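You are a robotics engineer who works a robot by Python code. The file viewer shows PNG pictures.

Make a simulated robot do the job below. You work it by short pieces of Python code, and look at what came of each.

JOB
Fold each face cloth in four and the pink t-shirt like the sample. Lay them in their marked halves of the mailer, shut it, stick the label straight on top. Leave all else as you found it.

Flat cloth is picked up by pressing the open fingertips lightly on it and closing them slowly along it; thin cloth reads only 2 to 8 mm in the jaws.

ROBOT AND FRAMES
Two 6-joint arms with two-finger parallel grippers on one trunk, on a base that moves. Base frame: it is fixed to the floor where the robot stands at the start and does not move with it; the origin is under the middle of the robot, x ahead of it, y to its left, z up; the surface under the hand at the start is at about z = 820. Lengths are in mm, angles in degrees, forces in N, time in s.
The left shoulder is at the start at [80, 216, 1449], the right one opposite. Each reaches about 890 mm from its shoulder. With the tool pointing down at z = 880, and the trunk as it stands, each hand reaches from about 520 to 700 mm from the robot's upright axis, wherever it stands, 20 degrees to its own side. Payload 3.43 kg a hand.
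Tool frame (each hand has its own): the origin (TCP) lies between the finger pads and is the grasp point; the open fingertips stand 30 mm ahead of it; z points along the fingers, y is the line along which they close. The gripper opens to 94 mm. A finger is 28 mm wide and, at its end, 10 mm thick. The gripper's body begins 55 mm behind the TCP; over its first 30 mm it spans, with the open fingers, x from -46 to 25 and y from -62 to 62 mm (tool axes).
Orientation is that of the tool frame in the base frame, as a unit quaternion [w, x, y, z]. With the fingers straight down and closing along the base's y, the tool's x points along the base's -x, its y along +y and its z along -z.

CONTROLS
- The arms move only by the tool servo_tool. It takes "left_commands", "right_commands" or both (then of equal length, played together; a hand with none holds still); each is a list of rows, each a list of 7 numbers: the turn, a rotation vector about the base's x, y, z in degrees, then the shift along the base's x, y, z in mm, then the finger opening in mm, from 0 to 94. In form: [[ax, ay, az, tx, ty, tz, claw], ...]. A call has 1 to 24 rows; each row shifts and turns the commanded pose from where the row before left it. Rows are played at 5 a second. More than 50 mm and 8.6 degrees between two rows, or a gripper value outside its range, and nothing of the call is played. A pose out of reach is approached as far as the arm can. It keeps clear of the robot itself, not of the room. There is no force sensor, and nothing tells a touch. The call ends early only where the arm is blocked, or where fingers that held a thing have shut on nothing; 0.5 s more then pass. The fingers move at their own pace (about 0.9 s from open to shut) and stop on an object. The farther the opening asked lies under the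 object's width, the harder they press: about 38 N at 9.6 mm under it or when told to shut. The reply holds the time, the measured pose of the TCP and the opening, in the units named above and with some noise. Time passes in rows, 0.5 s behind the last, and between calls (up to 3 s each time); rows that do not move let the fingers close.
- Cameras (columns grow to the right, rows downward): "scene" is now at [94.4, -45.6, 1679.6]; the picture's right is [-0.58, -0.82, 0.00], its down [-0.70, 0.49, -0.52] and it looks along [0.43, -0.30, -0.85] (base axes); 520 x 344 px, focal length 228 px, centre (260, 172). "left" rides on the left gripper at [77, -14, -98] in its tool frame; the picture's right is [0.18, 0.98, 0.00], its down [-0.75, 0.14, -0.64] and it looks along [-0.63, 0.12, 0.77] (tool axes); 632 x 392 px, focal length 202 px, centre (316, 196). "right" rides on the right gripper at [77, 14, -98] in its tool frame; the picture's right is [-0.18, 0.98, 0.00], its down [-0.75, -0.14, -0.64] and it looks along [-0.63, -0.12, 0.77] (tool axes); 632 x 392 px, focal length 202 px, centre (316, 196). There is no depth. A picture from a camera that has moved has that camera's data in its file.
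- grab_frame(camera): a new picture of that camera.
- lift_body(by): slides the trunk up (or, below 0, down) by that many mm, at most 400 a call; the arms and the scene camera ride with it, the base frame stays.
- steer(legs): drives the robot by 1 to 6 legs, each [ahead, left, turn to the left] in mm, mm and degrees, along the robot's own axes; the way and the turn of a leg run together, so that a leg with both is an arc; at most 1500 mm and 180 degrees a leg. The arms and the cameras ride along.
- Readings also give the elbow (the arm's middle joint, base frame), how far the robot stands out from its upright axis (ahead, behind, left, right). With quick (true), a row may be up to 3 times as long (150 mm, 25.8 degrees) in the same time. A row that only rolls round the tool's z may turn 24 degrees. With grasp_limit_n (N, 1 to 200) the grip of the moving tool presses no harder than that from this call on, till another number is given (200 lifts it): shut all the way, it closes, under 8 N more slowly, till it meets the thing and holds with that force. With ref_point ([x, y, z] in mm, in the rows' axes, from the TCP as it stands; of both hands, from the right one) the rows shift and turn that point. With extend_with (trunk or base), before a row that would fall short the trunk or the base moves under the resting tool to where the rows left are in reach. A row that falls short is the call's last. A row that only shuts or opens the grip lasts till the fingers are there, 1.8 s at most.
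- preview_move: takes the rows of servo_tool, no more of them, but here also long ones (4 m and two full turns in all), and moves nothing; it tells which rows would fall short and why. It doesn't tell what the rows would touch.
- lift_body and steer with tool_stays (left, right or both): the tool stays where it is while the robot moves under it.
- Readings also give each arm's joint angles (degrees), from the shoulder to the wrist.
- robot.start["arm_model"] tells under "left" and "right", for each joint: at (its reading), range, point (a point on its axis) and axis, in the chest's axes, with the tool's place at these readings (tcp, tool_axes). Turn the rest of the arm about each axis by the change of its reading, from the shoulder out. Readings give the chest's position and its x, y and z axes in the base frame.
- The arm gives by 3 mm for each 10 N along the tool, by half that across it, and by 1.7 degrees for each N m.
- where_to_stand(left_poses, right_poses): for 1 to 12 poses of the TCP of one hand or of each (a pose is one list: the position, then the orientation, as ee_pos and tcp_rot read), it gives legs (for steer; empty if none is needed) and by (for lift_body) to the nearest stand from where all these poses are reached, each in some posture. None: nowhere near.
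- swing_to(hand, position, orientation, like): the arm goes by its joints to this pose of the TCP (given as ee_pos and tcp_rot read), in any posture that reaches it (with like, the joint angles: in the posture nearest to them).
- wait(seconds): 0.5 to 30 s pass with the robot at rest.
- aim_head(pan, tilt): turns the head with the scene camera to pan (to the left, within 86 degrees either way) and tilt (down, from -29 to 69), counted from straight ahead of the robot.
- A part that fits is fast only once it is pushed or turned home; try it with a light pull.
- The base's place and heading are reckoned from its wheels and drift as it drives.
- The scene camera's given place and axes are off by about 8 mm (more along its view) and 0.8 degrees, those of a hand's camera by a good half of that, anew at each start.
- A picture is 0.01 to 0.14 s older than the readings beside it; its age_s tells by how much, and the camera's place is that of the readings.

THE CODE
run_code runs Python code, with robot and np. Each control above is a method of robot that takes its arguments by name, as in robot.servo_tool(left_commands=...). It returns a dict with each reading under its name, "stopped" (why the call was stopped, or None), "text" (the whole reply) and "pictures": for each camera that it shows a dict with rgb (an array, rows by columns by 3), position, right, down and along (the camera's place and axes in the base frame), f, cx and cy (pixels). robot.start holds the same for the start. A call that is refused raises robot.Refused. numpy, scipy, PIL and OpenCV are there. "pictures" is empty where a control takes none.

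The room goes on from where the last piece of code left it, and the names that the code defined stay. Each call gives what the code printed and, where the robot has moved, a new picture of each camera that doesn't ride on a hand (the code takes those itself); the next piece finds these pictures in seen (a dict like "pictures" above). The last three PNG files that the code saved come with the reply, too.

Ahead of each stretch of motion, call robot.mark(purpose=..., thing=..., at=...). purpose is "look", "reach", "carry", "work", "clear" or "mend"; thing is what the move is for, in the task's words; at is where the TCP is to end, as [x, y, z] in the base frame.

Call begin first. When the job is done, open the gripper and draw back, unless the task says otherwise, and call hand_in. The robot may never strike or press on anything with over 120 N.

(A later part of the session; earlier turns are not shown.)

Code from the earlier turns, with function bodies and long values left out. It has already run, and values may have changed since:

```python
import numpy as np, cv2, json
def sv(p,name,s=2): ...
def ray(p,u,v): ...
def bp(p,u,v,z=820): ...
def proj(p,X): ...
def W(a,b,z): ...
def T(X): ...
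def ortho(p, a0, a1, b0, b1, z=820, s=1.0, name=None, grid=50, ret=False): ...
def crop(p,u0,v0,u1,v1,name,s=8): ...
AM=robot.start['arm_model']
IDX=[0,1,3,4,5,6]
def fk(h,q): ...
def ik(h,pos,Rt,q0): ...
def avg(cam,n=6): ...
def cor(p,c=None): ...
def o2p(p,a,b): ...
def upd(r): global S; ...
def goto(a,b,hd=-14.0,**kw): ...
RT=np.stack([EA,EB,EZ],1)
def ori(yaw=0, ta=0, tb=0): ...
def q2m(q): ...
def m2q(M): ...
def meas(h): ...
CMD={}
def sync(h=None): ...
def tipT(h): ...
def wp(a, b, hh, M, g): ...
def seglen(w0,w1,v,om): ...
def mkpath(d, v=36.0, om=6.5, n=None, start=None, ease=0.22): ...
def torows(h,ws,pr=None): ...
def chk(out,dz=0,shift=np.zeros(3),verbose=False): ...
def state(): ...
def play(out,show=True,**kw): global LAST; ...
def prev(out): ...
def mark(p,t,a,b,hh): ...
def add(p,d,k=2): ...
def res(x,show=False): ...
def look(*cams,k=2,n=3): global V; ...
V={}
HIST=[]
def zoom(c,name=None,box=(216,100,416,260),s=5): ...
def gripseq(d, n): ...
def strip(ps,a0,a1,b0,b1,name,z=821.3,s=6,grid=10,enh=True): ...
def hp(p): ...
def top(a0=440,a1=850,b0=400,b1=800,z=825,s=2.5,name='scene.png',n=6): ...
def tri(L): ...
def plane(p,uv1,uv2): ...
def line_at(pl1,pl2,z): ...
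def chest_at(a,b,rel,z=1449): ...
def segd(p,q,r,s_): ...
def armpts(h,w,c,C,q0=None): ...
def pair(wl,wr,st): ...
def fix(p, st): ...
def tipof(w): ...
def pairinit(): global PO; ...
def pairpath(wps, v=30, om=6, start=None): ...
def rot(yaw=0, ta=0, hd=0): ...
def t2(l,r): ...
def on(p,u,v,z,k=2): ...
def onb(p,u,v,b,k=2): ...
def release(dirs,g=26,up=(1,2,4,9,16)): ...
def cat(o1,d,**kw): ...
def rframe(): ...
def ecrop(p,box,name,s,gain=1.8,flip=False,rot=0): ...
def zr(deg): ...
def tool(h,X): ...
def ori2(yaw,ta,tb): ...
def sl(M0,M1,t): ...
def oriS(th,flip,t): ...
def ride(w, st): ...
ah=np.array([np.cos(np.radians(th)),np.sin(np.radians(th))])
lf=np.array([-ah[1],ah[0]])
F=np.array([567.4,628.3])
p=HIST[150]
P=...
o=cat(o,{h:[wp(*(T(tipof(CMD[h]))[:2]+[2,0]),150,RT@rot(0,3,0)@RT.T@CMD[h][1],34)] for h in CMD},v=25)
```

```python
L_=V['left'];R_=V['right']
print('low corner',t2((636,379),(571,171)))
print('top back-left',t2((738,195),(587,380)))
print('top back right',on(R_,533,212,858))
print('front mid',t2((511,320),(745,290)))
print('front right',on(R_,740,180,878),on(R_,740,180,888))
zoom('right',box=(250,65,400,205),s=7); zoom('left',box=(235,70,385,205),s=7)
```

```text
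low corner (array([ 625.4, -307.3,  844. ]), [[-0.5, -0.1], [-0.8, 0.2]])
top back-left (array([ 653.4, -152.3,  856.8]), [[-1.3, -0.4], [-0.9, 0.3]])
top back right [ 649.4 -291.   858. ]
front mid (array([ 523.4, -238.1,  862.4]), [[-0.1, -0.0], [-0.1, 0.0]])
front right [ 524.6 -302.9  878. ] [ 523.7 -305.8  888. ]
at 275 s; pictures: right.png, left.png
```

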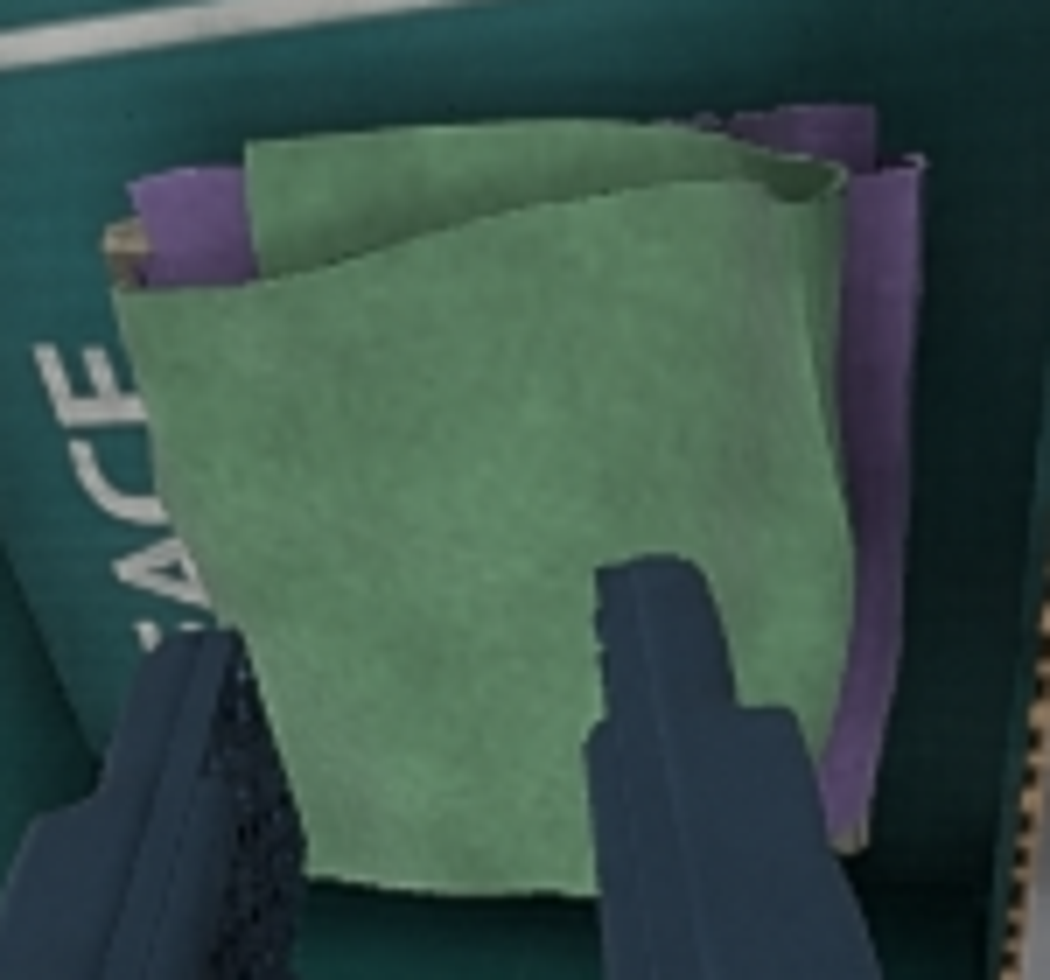

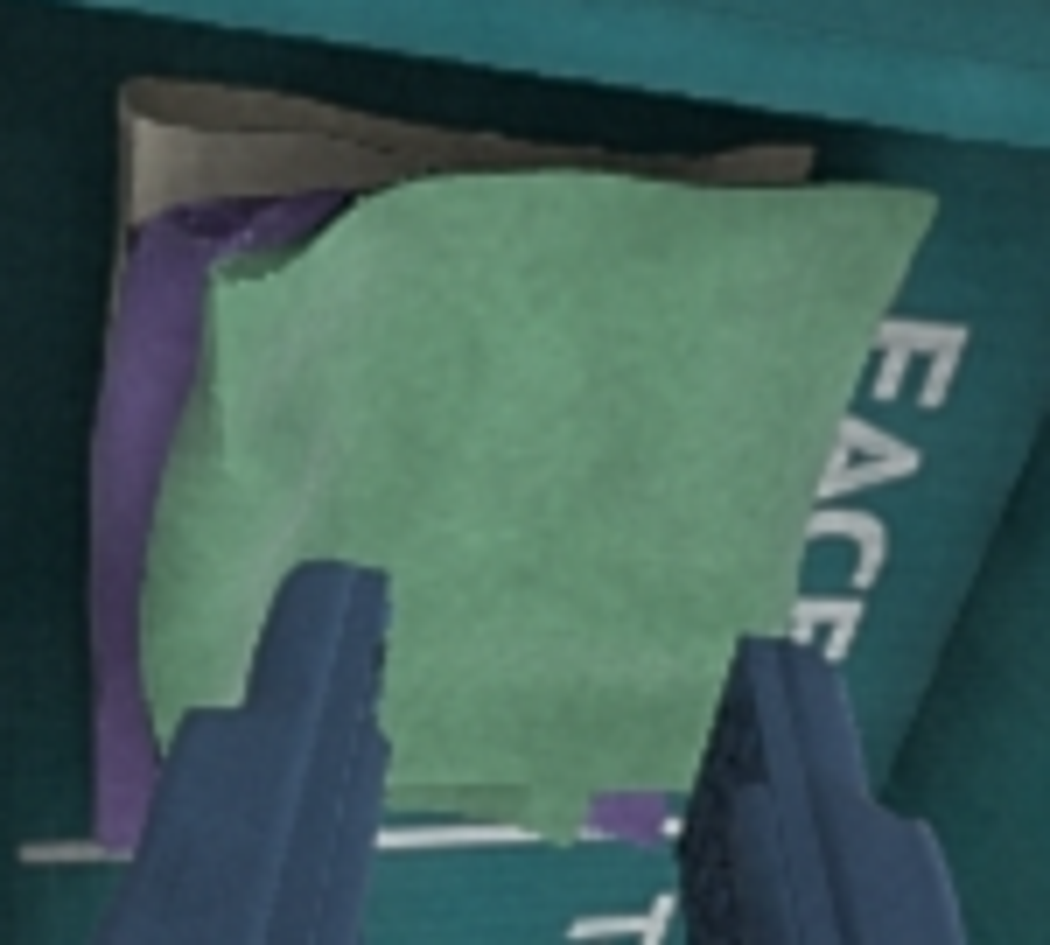

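```python
top(440,860,-40,460,z=825,s=2.6,name='scene.png',n=8)
top(860,1140,180,460,z=845,s=3.5,name='sample.png',n=8)
for h in ('left','right'): print(h,np.array(AM[h]['range']).tolist())
```

```text
left [[-107.0, 107.0], [-66.0, 124.0], [0.0, 0.0], [2.0, 147.0], [-164.0, 164.0], [-115.0, 115.0], [-172.0, 172.0]]
right [[-107.0, 107.0], [-66.0, 124.0], [0.0, 0.0], [2.0, 147.0], [-164.0, 164.0], [-115.0, 115.0], [-172.0, 172.0]]
at 275 s; pictures: scene.png, sample.png
```

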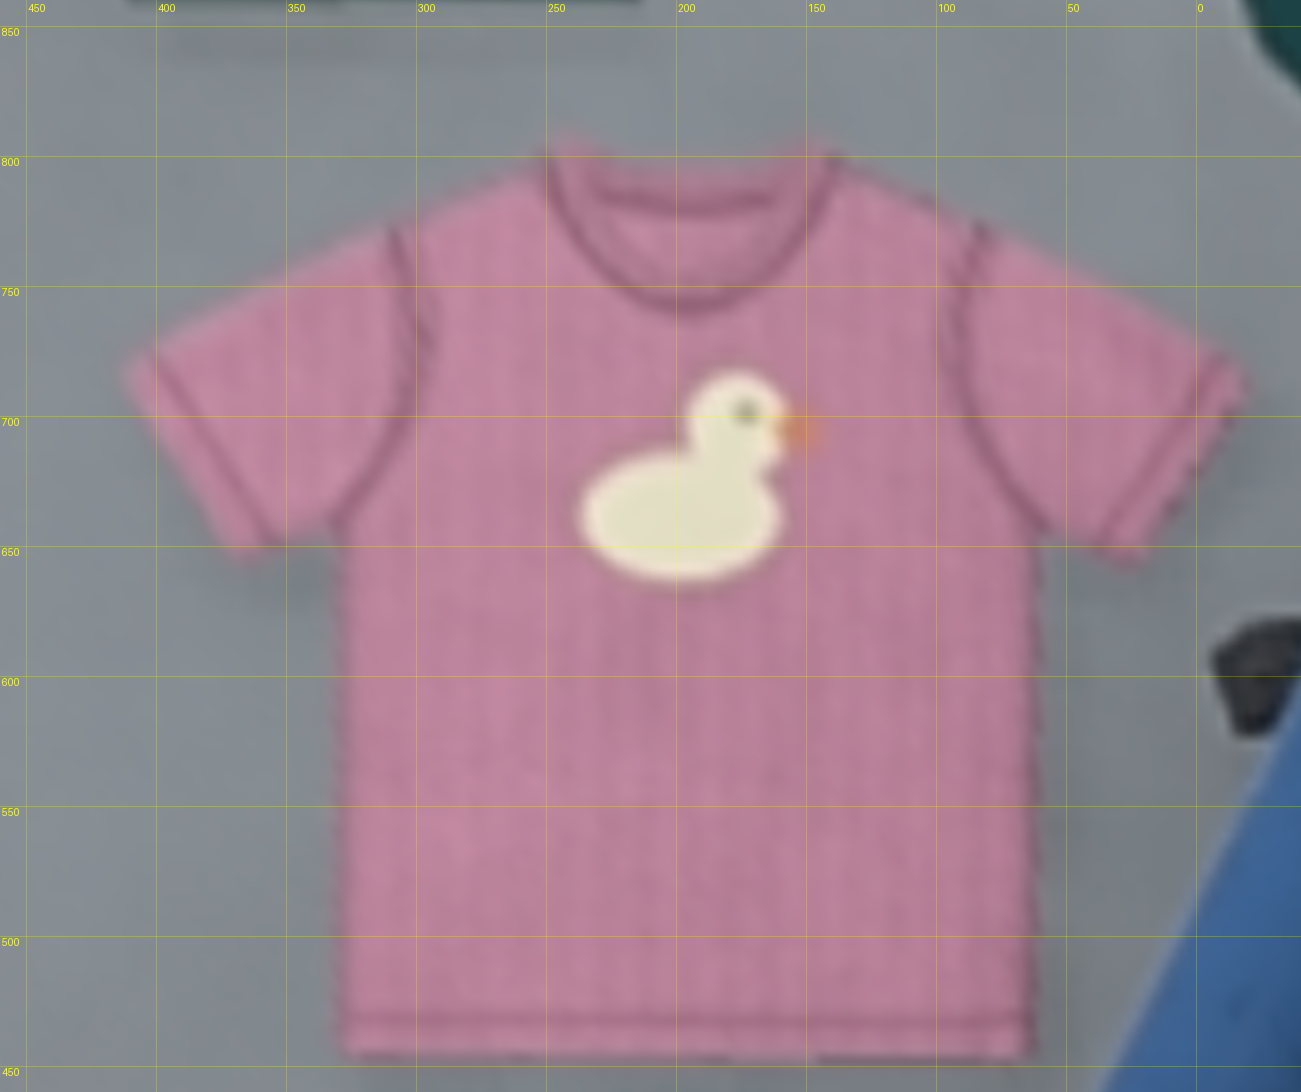

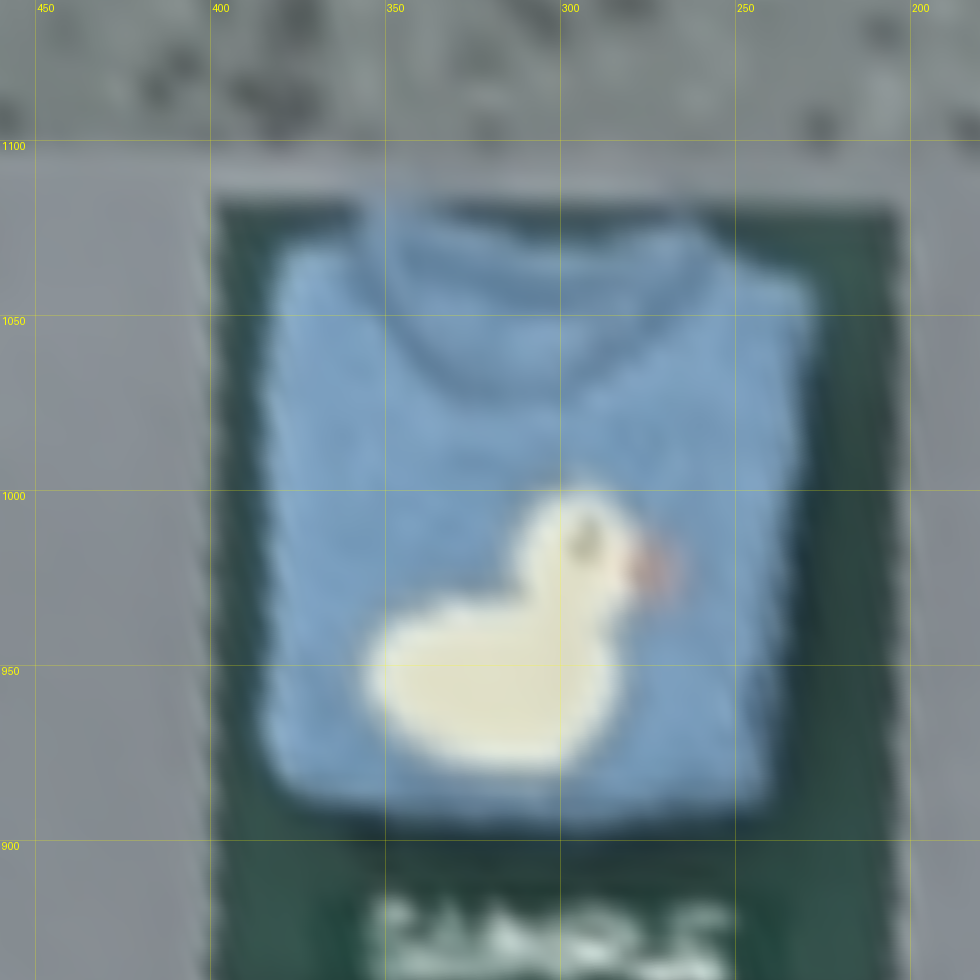

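```python
def evalst(paths,st,z=1449,verbose=False):
    c,C=chest_at(*st,z=z); q0={'left':None,'right':None}; dm=1e9; em=0; Q={'left':[],'right':[]}
    for i in range(len(paths['left'])):
        P={}
        for h in q0:
            q,e,P[h]=armpts(h,paths[h][i],c,C,q0[h]); q0[h]=q; em=max(em,e); Q[h].append(q[IDX])
        L,Rr=P['left'],P['right']
        dm=min(dm,min(segd(L[a],L[a+1],Rr[b],Rr[b+1]) for a in (1,2) for b in (1,2)))
    s=f'{st} err {em:.1f} dmin {dm:.0f}'
    for h in Q: s+=f' | {h[0]} '+str(np.array(Q[h]).min(0).round().astype(int).tolist())+str(np.array(Q[h]).max(0).round().astype(int).tolist())
    return em,dm,s
BC=196
prof=[(77,0,0),(52,0,0),(0,70,10),(-83,135,22),(-42,103,28),(12,53,33),(55,12,35)]
def sidepaths(sg,near,far,an=495,af=755,bc=None,yf=180):
    bc=BC if bc is None else bc
    return {near:[wp(an,bc+sg*s,h,ori2(0,0,-sg*t),0) for s,h,t in prof],far:[wp(af,bc+sg*s,h,ori2(yf,0,-sg*t),0) for s,h,t in prof]}
import itertools
res=[]
for near,far in (('left','right'),('right','left')):
    for a,db,rel in itertools.product((190,230),(-250,-150,-50,50,150,250,350),(-40,-20,0,20,40)):
        if abs(db+rel*8)>260: continue
        em,dm,s=evalst(sidepaths(1,near,far),(a,BC+db,rel))
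        if em<1 and dm>105: res.append((near,dm,s))
for r in res: print(r[0],r[2])
```

```text
right (190, 446, -40) err 0.0 dmin 124 | l [-5, 9, 62, 0, -89, -162][15, 26, 80, 33, -70, -134] | r [-62, 4, 73, -32, -108, -12][-36, 10, 105, 0, -90, 22]
right (190, 446, -20) err 0.2 dmin 149 | l [-25, 23, 12, 0, -78, -163][-10, 49, 58, 34, -61, -137] | r [-49, -8, 86, -32, -110, -11][-17, 0, 119, 0, -91, 27]
right (190, 546, -40) err 0.0 dmin 167 | l [-11, 19, 29, 0, -79, -154][3, 42, 63, 32, -61, -130] | r [-48, 4, 78, -35, -102, -25][-21, 9, 101, 0, -90, 10]
right (230, 446, -40) err 0.0 dmin 131 | l [-8, 3, 70, 0, -91, -159][12, 22, 88, 33, -70, -130] | r [-65, -2, 81, -32, -109, -13][-35, 4, 112, 0, -91, 23]
right (230, 446, -20) err 0.0 dmin 150 | l [-28, 16, 43, 0, -83, -158][-12, 36, 68, 33, -65, -133] | r [-53, -14, 92, -31, -109, -12][-17, -6, 125, 0, -91, 30]
right (230, 546, -40) err 0.0 dmin 175 | l [-15, 13, 45, 0, -83, -149][0, 36, 72, 30, -62, -126] | r [-49, -2, 86, -34, -103, -27][-19, 3, 109, 0, -91, 10]
at 275 s; pictures: none, as the robot has not moved
```

```python
prof=[(77,0,0),(52,0,0),(0,70,10),(-83,135,22),(-42,103,28),(12,53,33),(55,12,35),(145,14,35)]
for st in [(225,470,-35),(225,510,-35),(225,530,-38),(225,500,-30)]:
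    print(evalst(sidepaths(1,'right','left'),st)[2])
```

```text
(225, 470, -35) err 0.0 dmin 101 | l [-15, 2, 59, 0, -87, -166][15, 29, 84, 34, -67, -130] | r [-70, -4, 76, -32, -108, -16][-27, 8, 115, 0, -91, 33]
(225, 510, -35) err 0.0 dmin 123 | l [-17, 5, 47, 0, -84, -161][9, 35, 80, 33, -63, -128] | r [-65, -4, 81, -34, -105, -22][-20, 4, 113, 0, -91, 28]
(225, 530, -38) err 0.0 dmin 129 | l [-15, 4, 46, 0, -83, -160][10, 36, 81, 33, -62, -127] | r [-64, -2, 81, -34, -104, -25][-20, 4, 110, 0, -91, 24]
(225, 500, -30) err 0.0 dmin 124 | l [-22, 7, 41, 0, -82, -161][4, 37, 78, 33, -63, -129] | r [-63, -7, 82, -33, -106, -21][-17, 3, 117, 0, -91, 31]
at 275 s; pictures: none, as the robot has not moved
```

```python
mark('reach','pink t-shirt',755,275,70)
goto(225,505,-49); sync(); state()
o=mkpath({'left':[wp(680,290,125,ori2(-155,6,0),45),wp(755,277,72,ori2(180,0,0),50)],'right':[wp(497,250,125,ori2(25,6,0),45),wp(495,277,72,ori2(0,0,0),50)]},v=40,om=8)
if chk(o):
    play(o); look('left','right'); top(440,860,-40,460,z=825,s=2.6,name='scene.png',n=6)
```

```text
robot [228.5 509.1   0. ] -49.1
left tip [561.  335.  149.8] gap 33.8 meas-cmd [0. 0. 0.] [0. 0. 0.] q [ -36.  -10.  127.   -9. -101.  -57.]
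right tip [500.5 249.1 149.6] gap 33.8 meas-cmd [0. 0. 0.] [0. 0. 0.] q [ -34.  -11.  128.   -8. -101.  -59.]
t 280.7 chest z 1449.1
left rows 9 err 0.0 [] min [ -33.   -8.   74.   -7. -107. -133.] max [-12.  23. 125.   0. -96. -62.] step [ 4.  5.  8.  2.  3. 10.]
right rows 9 err 0.0 [] min [ -34.  -10.  109.   -7. -108.  -56.] max [ -28.   -5.  127.    1. -103.   -2.] step [2. 1. 3. 2. 2. 9.]
left tip [755.3 278.   71.7] gap 49.7 meas-cmd [ 0.3  1.  -0.3] [0.  0.  0.1] q [ -12.   23.   74.    0.  -96. -133.]
right tip [494.8 277.9  72.1] gap 49.7 meas-cmd [-0.2  0.9  0.1] [0.1 0.  0.1] q [ -33.   -5.  109.    0. -104.   -2.]
t 283.3 chest z 1449.1
at 283 s; pictures: scene, left.png, right.png, scene.png
```

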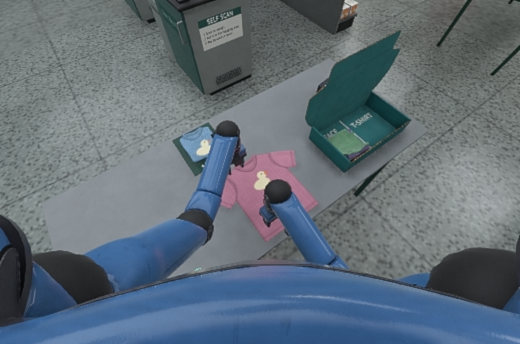

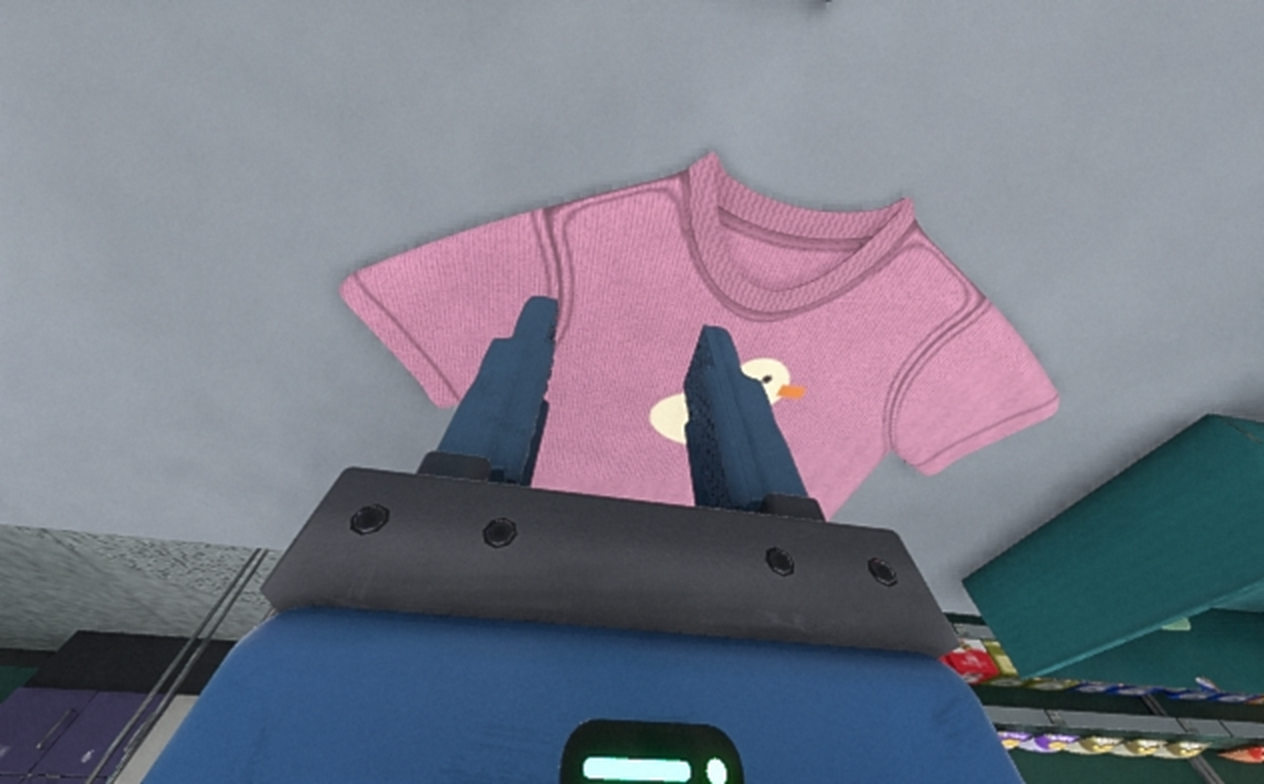

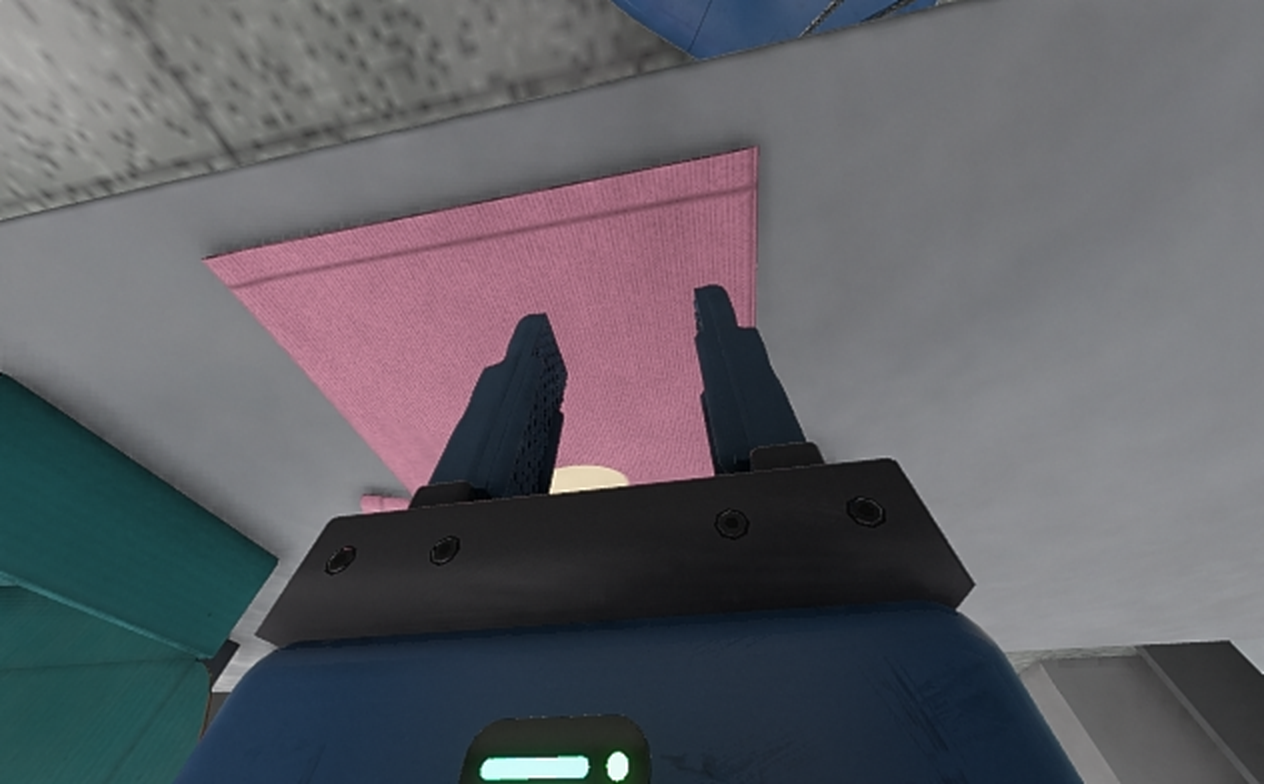

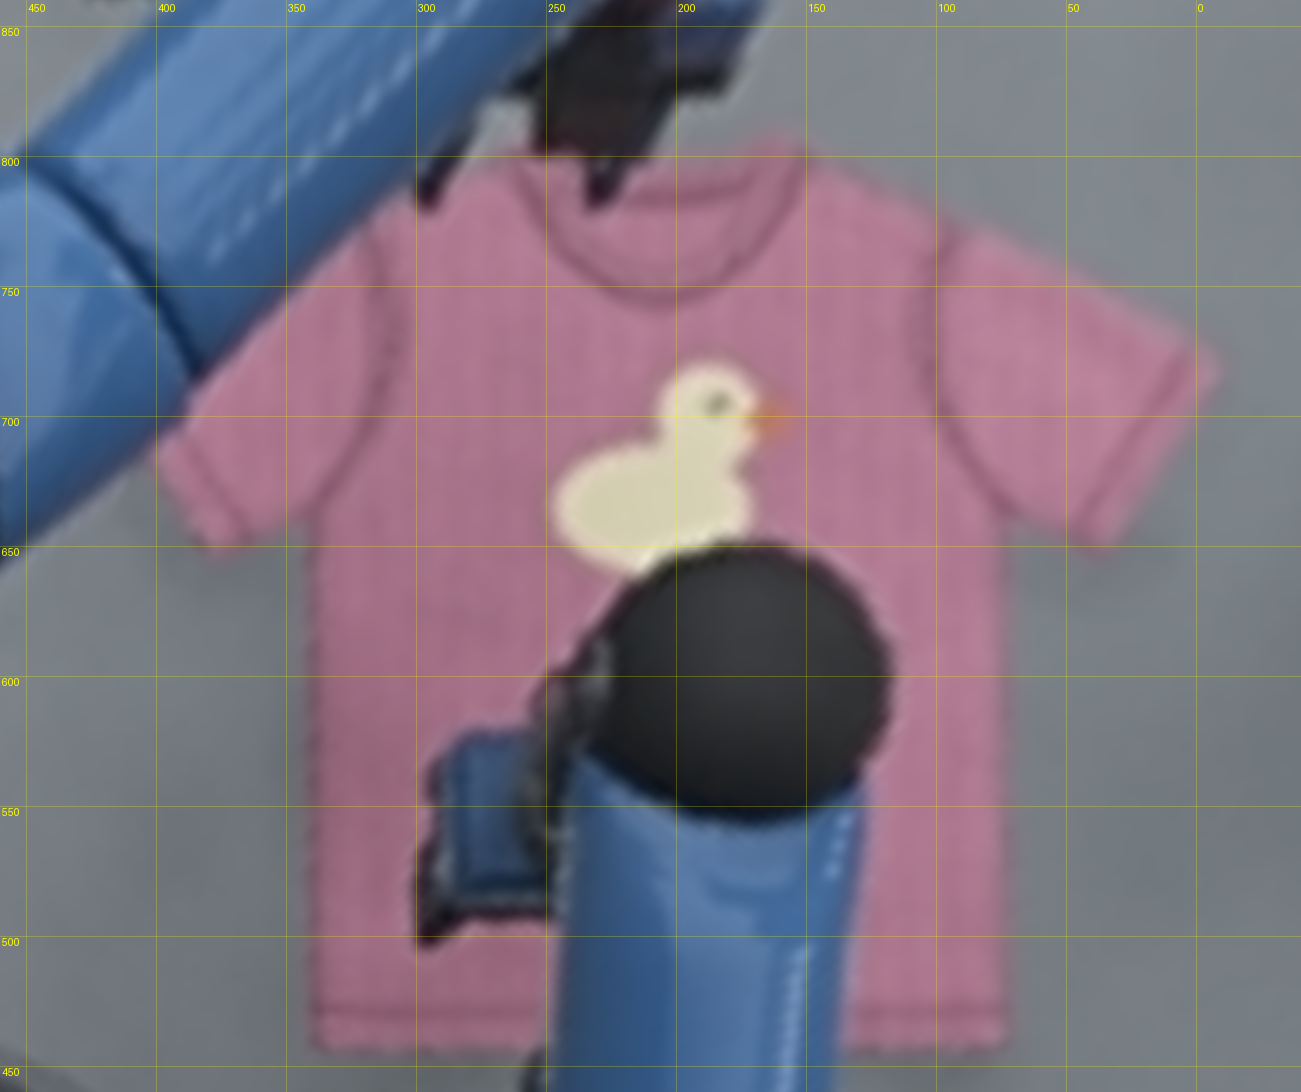

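```python
L_=V['left'];R_=V['right']
for z in (825,828):
    print(z,'hem',on(R_,757,148,z),on(R_,203,259,z),'collar',on(L_,713,152,z),on(L_,911,199,z),'sleeve',on(L_,339,290,z),on(L_,1058,407,z),'seam',on(L_,542,208,z),on(L_,985,300,z))
print('table edge',on(R_,700,58,820),on(R_,200,172,820))
V['scene']=avg('scene',10); HIST.append(V['scene']); crop(V['scene'],285,20,435,185,'scene.png',7)
```

```text
825 hem [456.9 338.5 825. ] [457.2  72.9 825. ] collar [811.7 252.1 825. ] [811.3 160.3 825. ] sleeve [715.6 421.1 825. ] [719.4  -6.7 825. ] seam [775.9 320.7 825. ] [775.   92.6 825. ]
828 hem [456.3 337.8 828. ] [456.6  76.4 828. ] collar [812.1 252.6 828. ] [811.6 162.3 828. ] sleeve [717.5 419.  828. ] [721.2  -2.1 828. ] seam [776.8 320.2 828. ] [775.9  95.6 828. ]
table edge [424.2 318.  820. ] [424.2  99.  820. ]
at 283 s; pictures: scene.png
```

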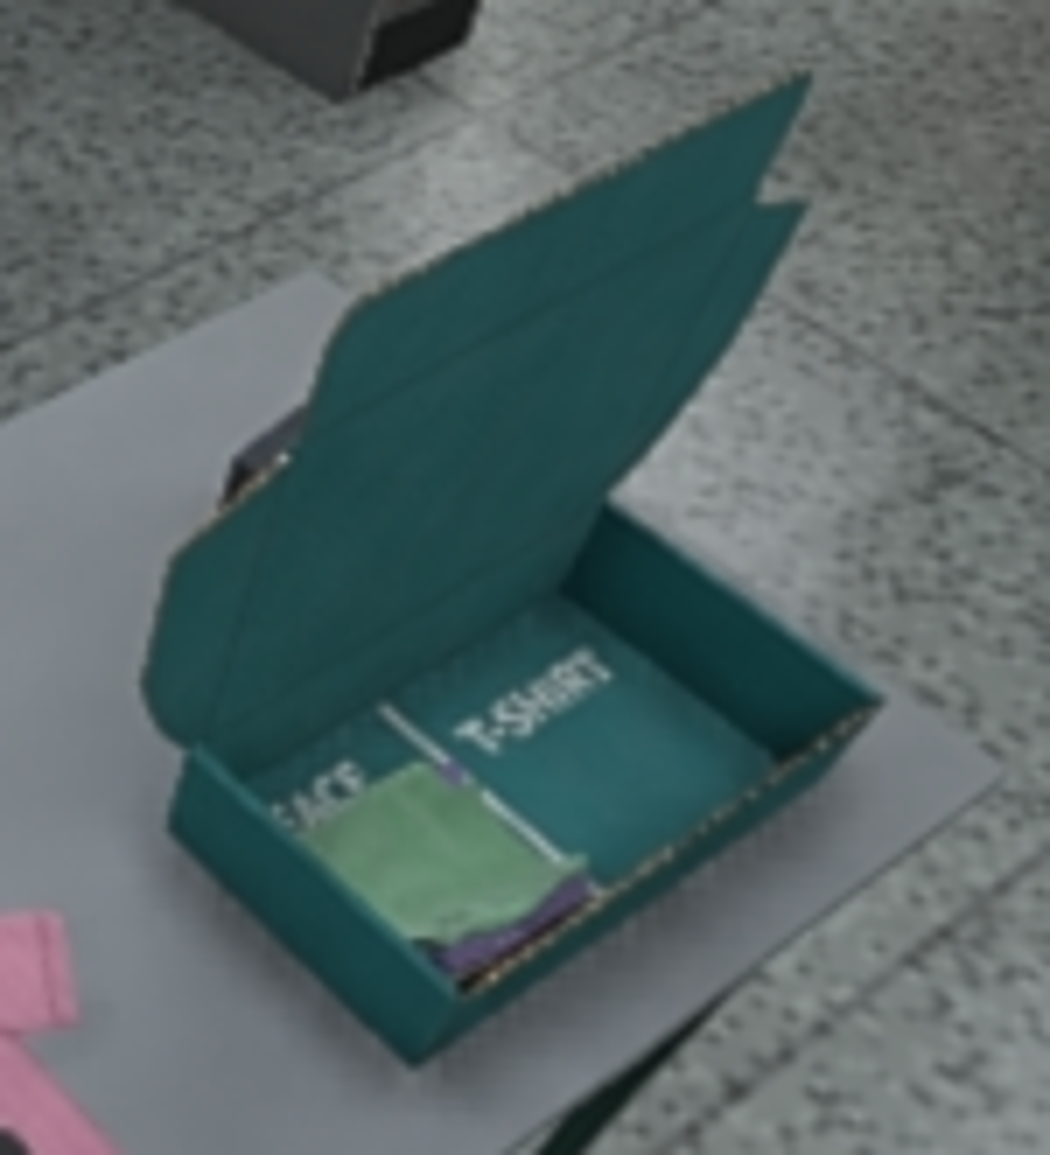

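```python
BC=206.5; AN,AF=492,757
mark('reach','pink t-shirt',AF,BC+77,0)
o=mkpath({'left':[wp(AF,BC+76.5,22,ori2(180,0,0),50),wp(AF,BC+76.5,0.3,ori2(180,0,0),50)],'right':[wp(AN,BC+76.5,22,ori2(0,0,0),50),wp(AN,BC+76.5,0.3,ori2(0,0,0),50)]},v=[30,10])
if chk(o):
    play(o)
    mark('work','pink t-shirt',AF,BC+55,0)
    play(gripseq({'left':((0,-22,0),0),'right':((0,-22,0),0)},10))
    look('left','right'); top(440,860,-40,460,z=825,s=2.6,name='scene.png',n=4)
```

```text
left rows 5 err 0.0 [] min [ -12.   23.   59.    0.  -93. -133.] max [ -12.   24.   70.    0.  -83. -133.] step [0. 1. 5. 0. 5. 0.]
right rows 5 err 0.0 [] min [ -34.   -6.   97.   -0. -101.   -1.] max [-34.  -5. 106.  -0. -91.  -1.] step [1. 0. 4. 0. 5. 1.]
left tip [757.1 283.4   2.6] gap 49.7 meas-cmd [0.  0.5 2.3] [-0.1 -0.1  0.1] q [ -12.   24.   59.    0.  -83. -133.]
right tip [492.3 284.1   2.8] gap 49.7 meas-cmd [0.2 1.1 2.5] [ 0.  -0.2  0.2] q [-34.  -6.  97.   0. -92.  -1.]
t 284.5 chest z 1449.3
left tip [757.1 262.3   2.7] gap 5.4 meas-cmd [-0.   1.4  2.4] [-0.2 -0.3 -0. ] q [ -13.   27.   54.   -0.  -81. -132.]
right tip [492.8 263.5   3.1] gap 5.7 meas-cmd [0.7 2.3 2.8] [ 0.3 -0.2  0.1] q [-30.  -6.  97.   0. -92.  -5.]
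t 287.0 chest z 1449.1
at 287 s; pictures: scene, left.png, right.png, scene.png
```

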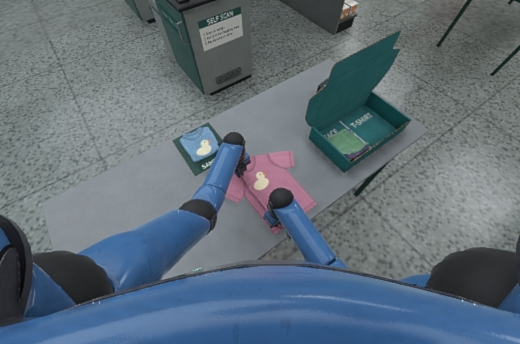

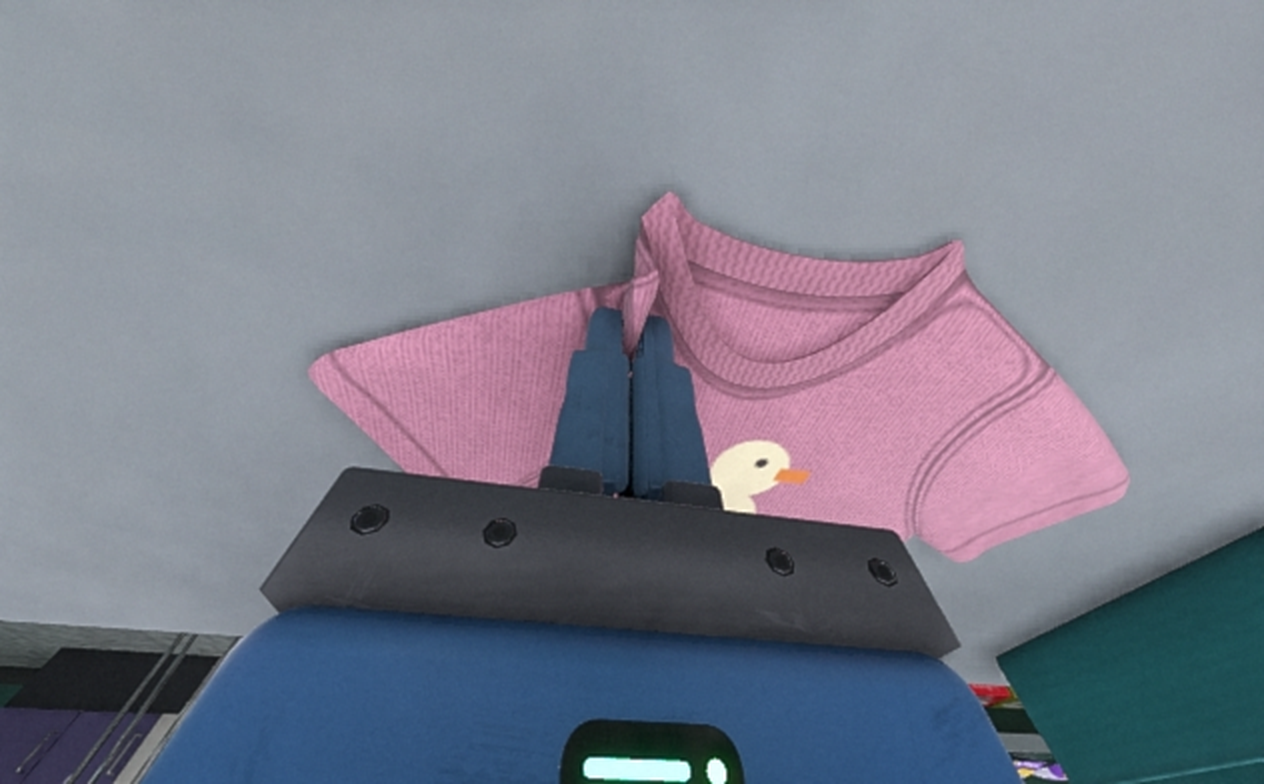

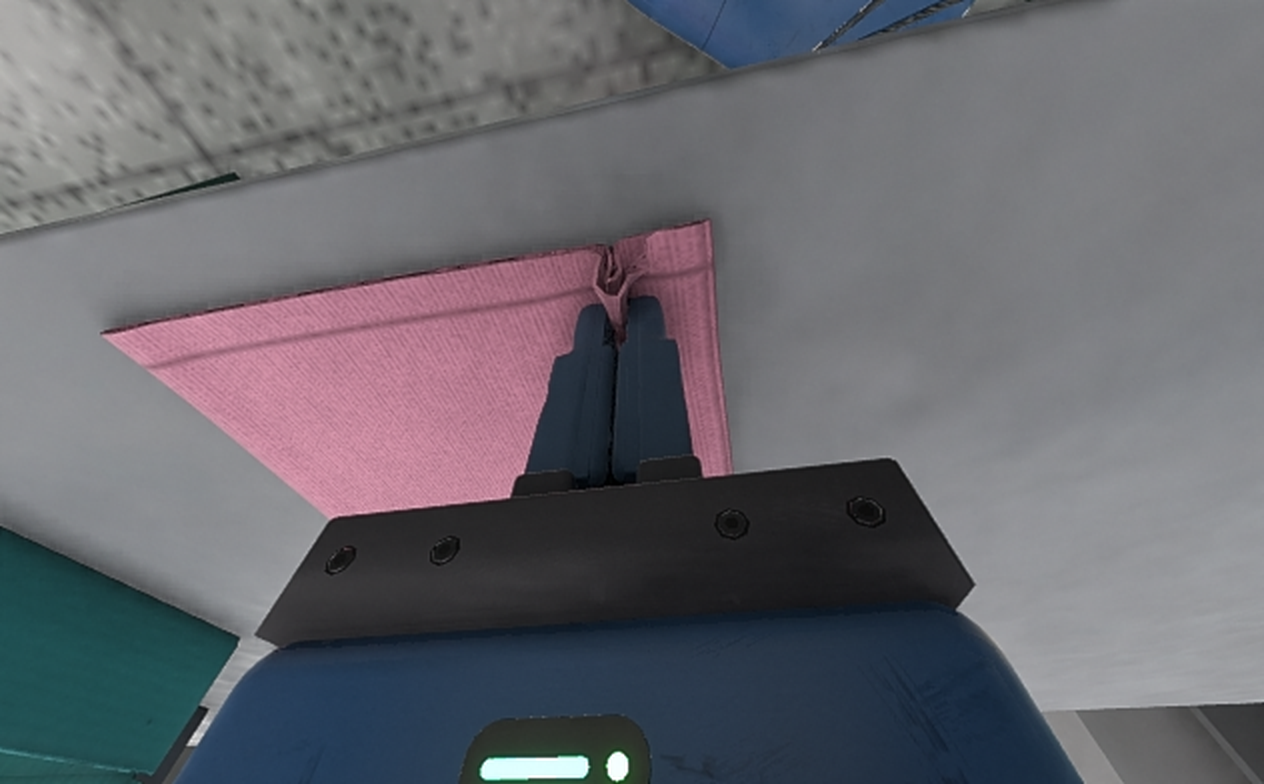

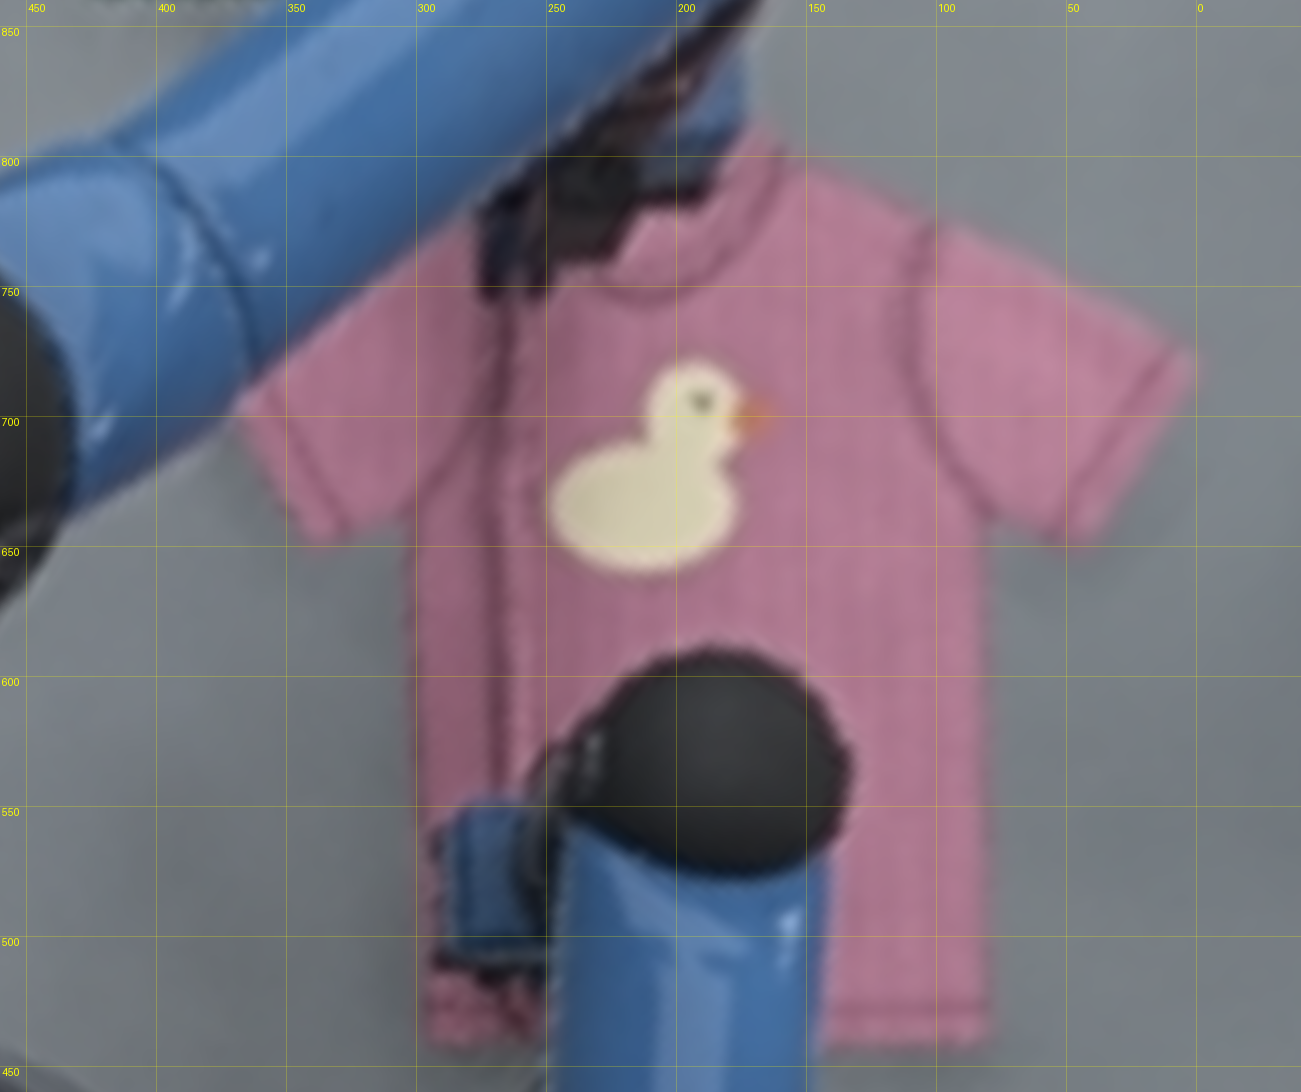

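```python
BC=210
def sidego(prof,sg,near,far,v,om=5,an=None,af=None):
    an=AN if an is None else an; af=AF if af is None else af
    return mkpath({near:[wp(an,BC+sg*s,h,ori2(0,0,-sg*t),0) for s,h,t in prof],far:[wp(af,BC+sg*s,h,ori2(180,0,-sg*t),0) for s,h,t in prof]},v=v,om=om)
mark('work','pink t-shirt',AF,BC-80,135)
o=sidego([(47,18,1),(5,75,10),(-45,120,19),(-80,135,24)],1,'right','left',v=[12,22,22,16])
if chk(o):
    play(o); look('left','right'); zoom('scene',box=(190,120,330,260),s=7)
```

```text
right rows 12 err 0.0 [] min [ -31.   -6.   97.  -24. -107.  -19.] max [-24.  -3. 115.  -0. -92.  -5.] step [1. 0. 3. 3. 3. 2.]
left rows 12 err 0.0 [] min [ -16.   26.   54.    0.  -87. -132.] max [ -13.   31.   71.   15.  -80. -129.] step [0. 1. 4. 2. 2. 1.]
left tip [757.  131.  134.7] gap 3.8 meas-cmd [-0.1  1.  -0.3] [ 0.1 -0.1  0.1] q [ -16.   30.   69.   15.  -81. -129.]
right tip [492.6 130.9 135.2] gap 3.5 meas-cmd [0.5 0.9 0.2] [-0.1 -0.1  0.2] q [ -24.   -3.  115.  -25. -106.  -19.]
t 289.8 chest z 1449.1
at 290 s; pictures: scene, left.png, right.png, scene.png
```

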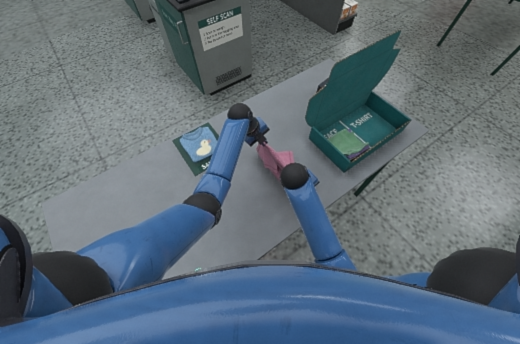

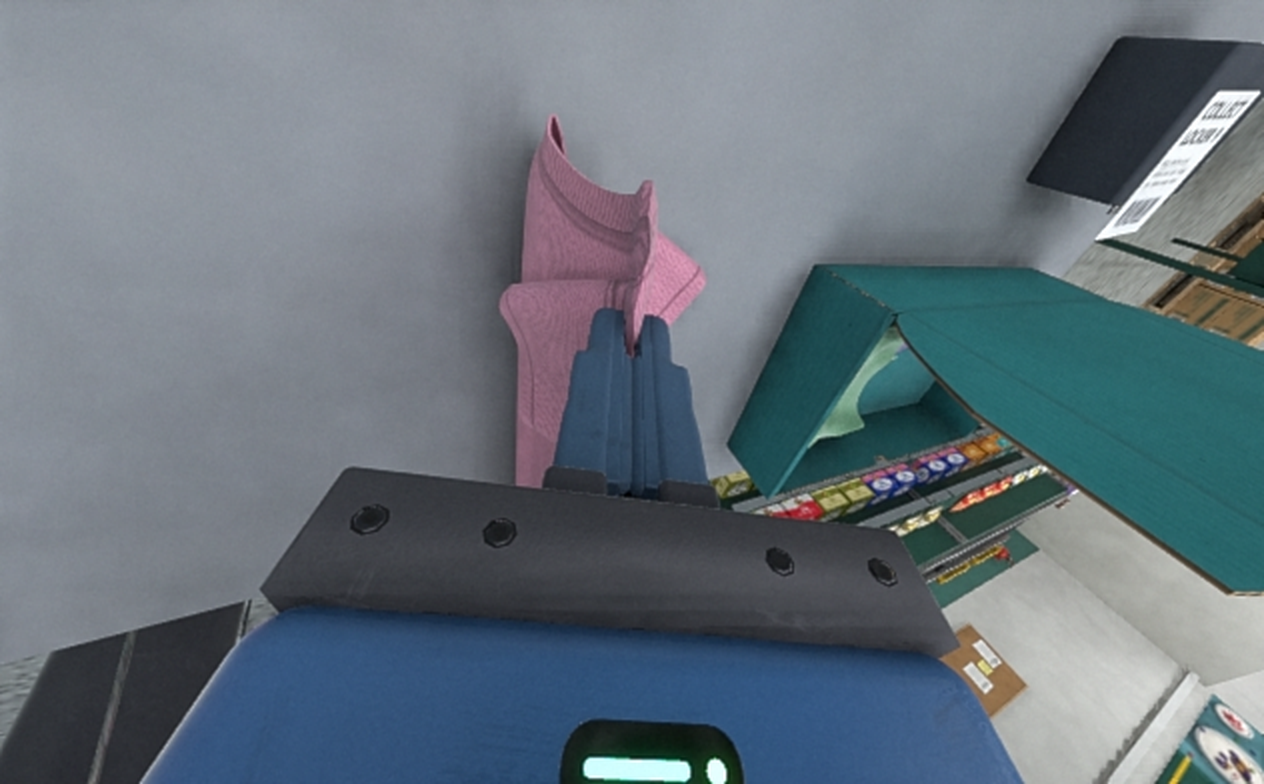

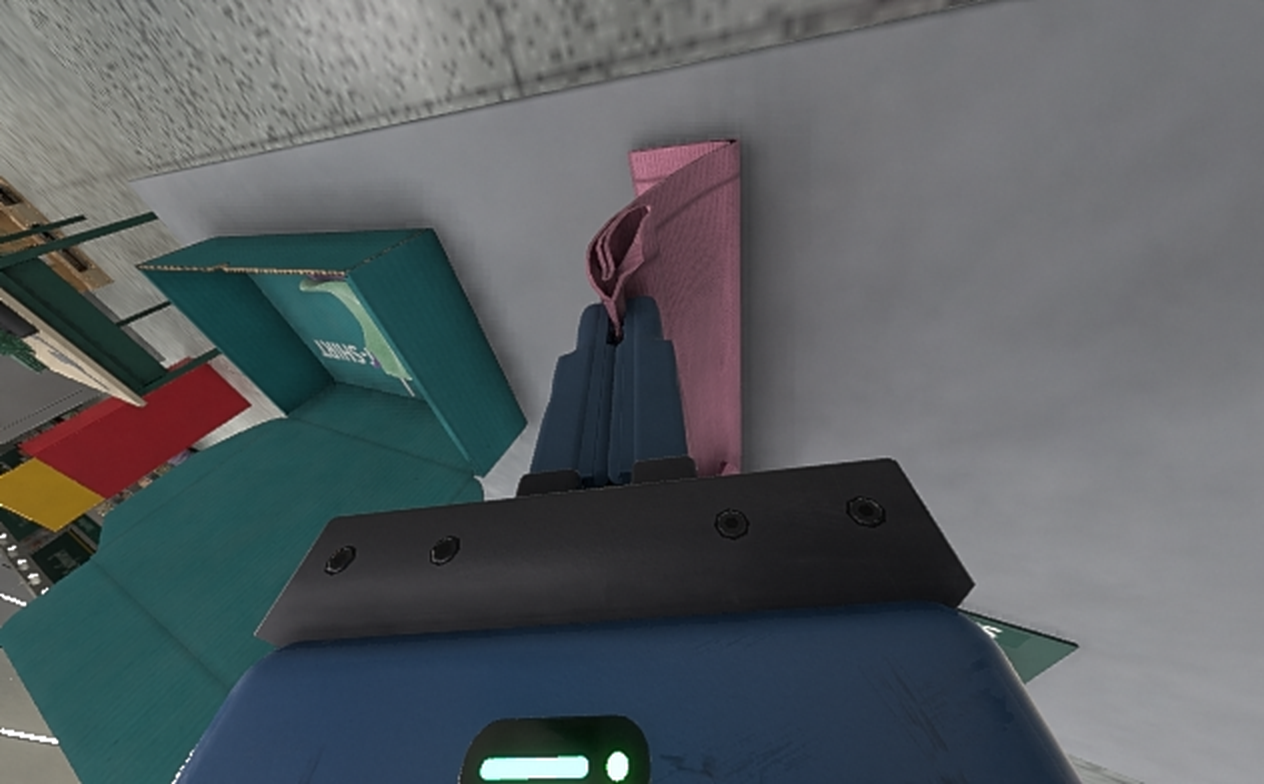

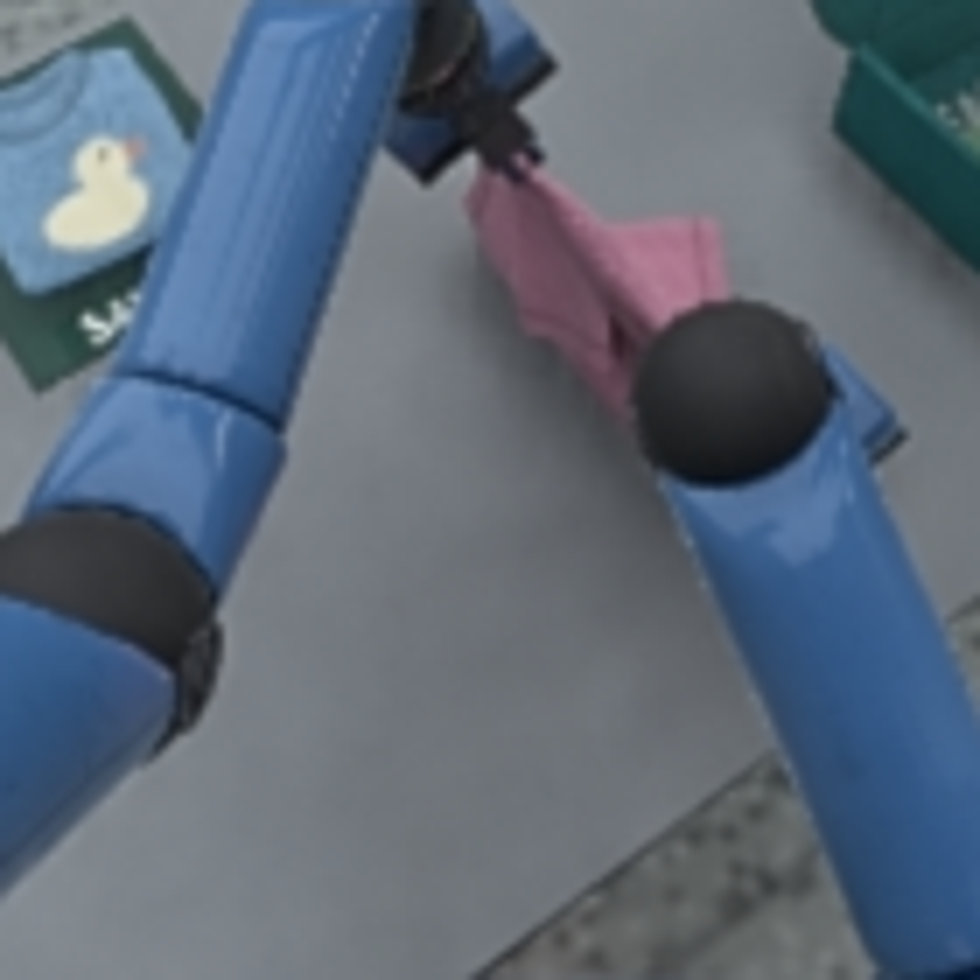

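```python
L_=V['left'];R_=V['right'];Sc=V['scene']; LBL1=L_
print('sleeve tip',tri([(L_,501/2,300/2),(Sc,190+470/7,120+205/7)]))
print('sleeve low corner',tri([(L_,523/2,425/2),(Sc,190+523/7,120+330/7),(R_,725/2,462/2)]))
print('foot',on(R_,738,141,826),on(R_,742,400,826),on(R_,629,152,826),on(L_,553,115,826),on(L_,516,450,826))
print('far sleeve',on(L_,705,280,826))
zoom('left',box=(230,40,380,260),s=5); zoom('right',box=(270,50,400,250),s=5)
```

```text
sleeve tip (array([761.3, 167.7, 931.1]), [[3.8, 1.0], [-0.6, 0.3]])
sleeve low corner (array([670.4, 156.3, 887.2]), [[-4.3, -10.3], [7.0, 2.1], [8.8, 15.8]])
foot [459.2 140.8 826. ] [636.  142.1 826. ] [458.3  79.1 826. ] [807.8 126.3 826. ] [560.3 141.9 826. ]
far sleeve [718.2   0.3 826. ]
at 290 s; pictures: left.png, right.png
```

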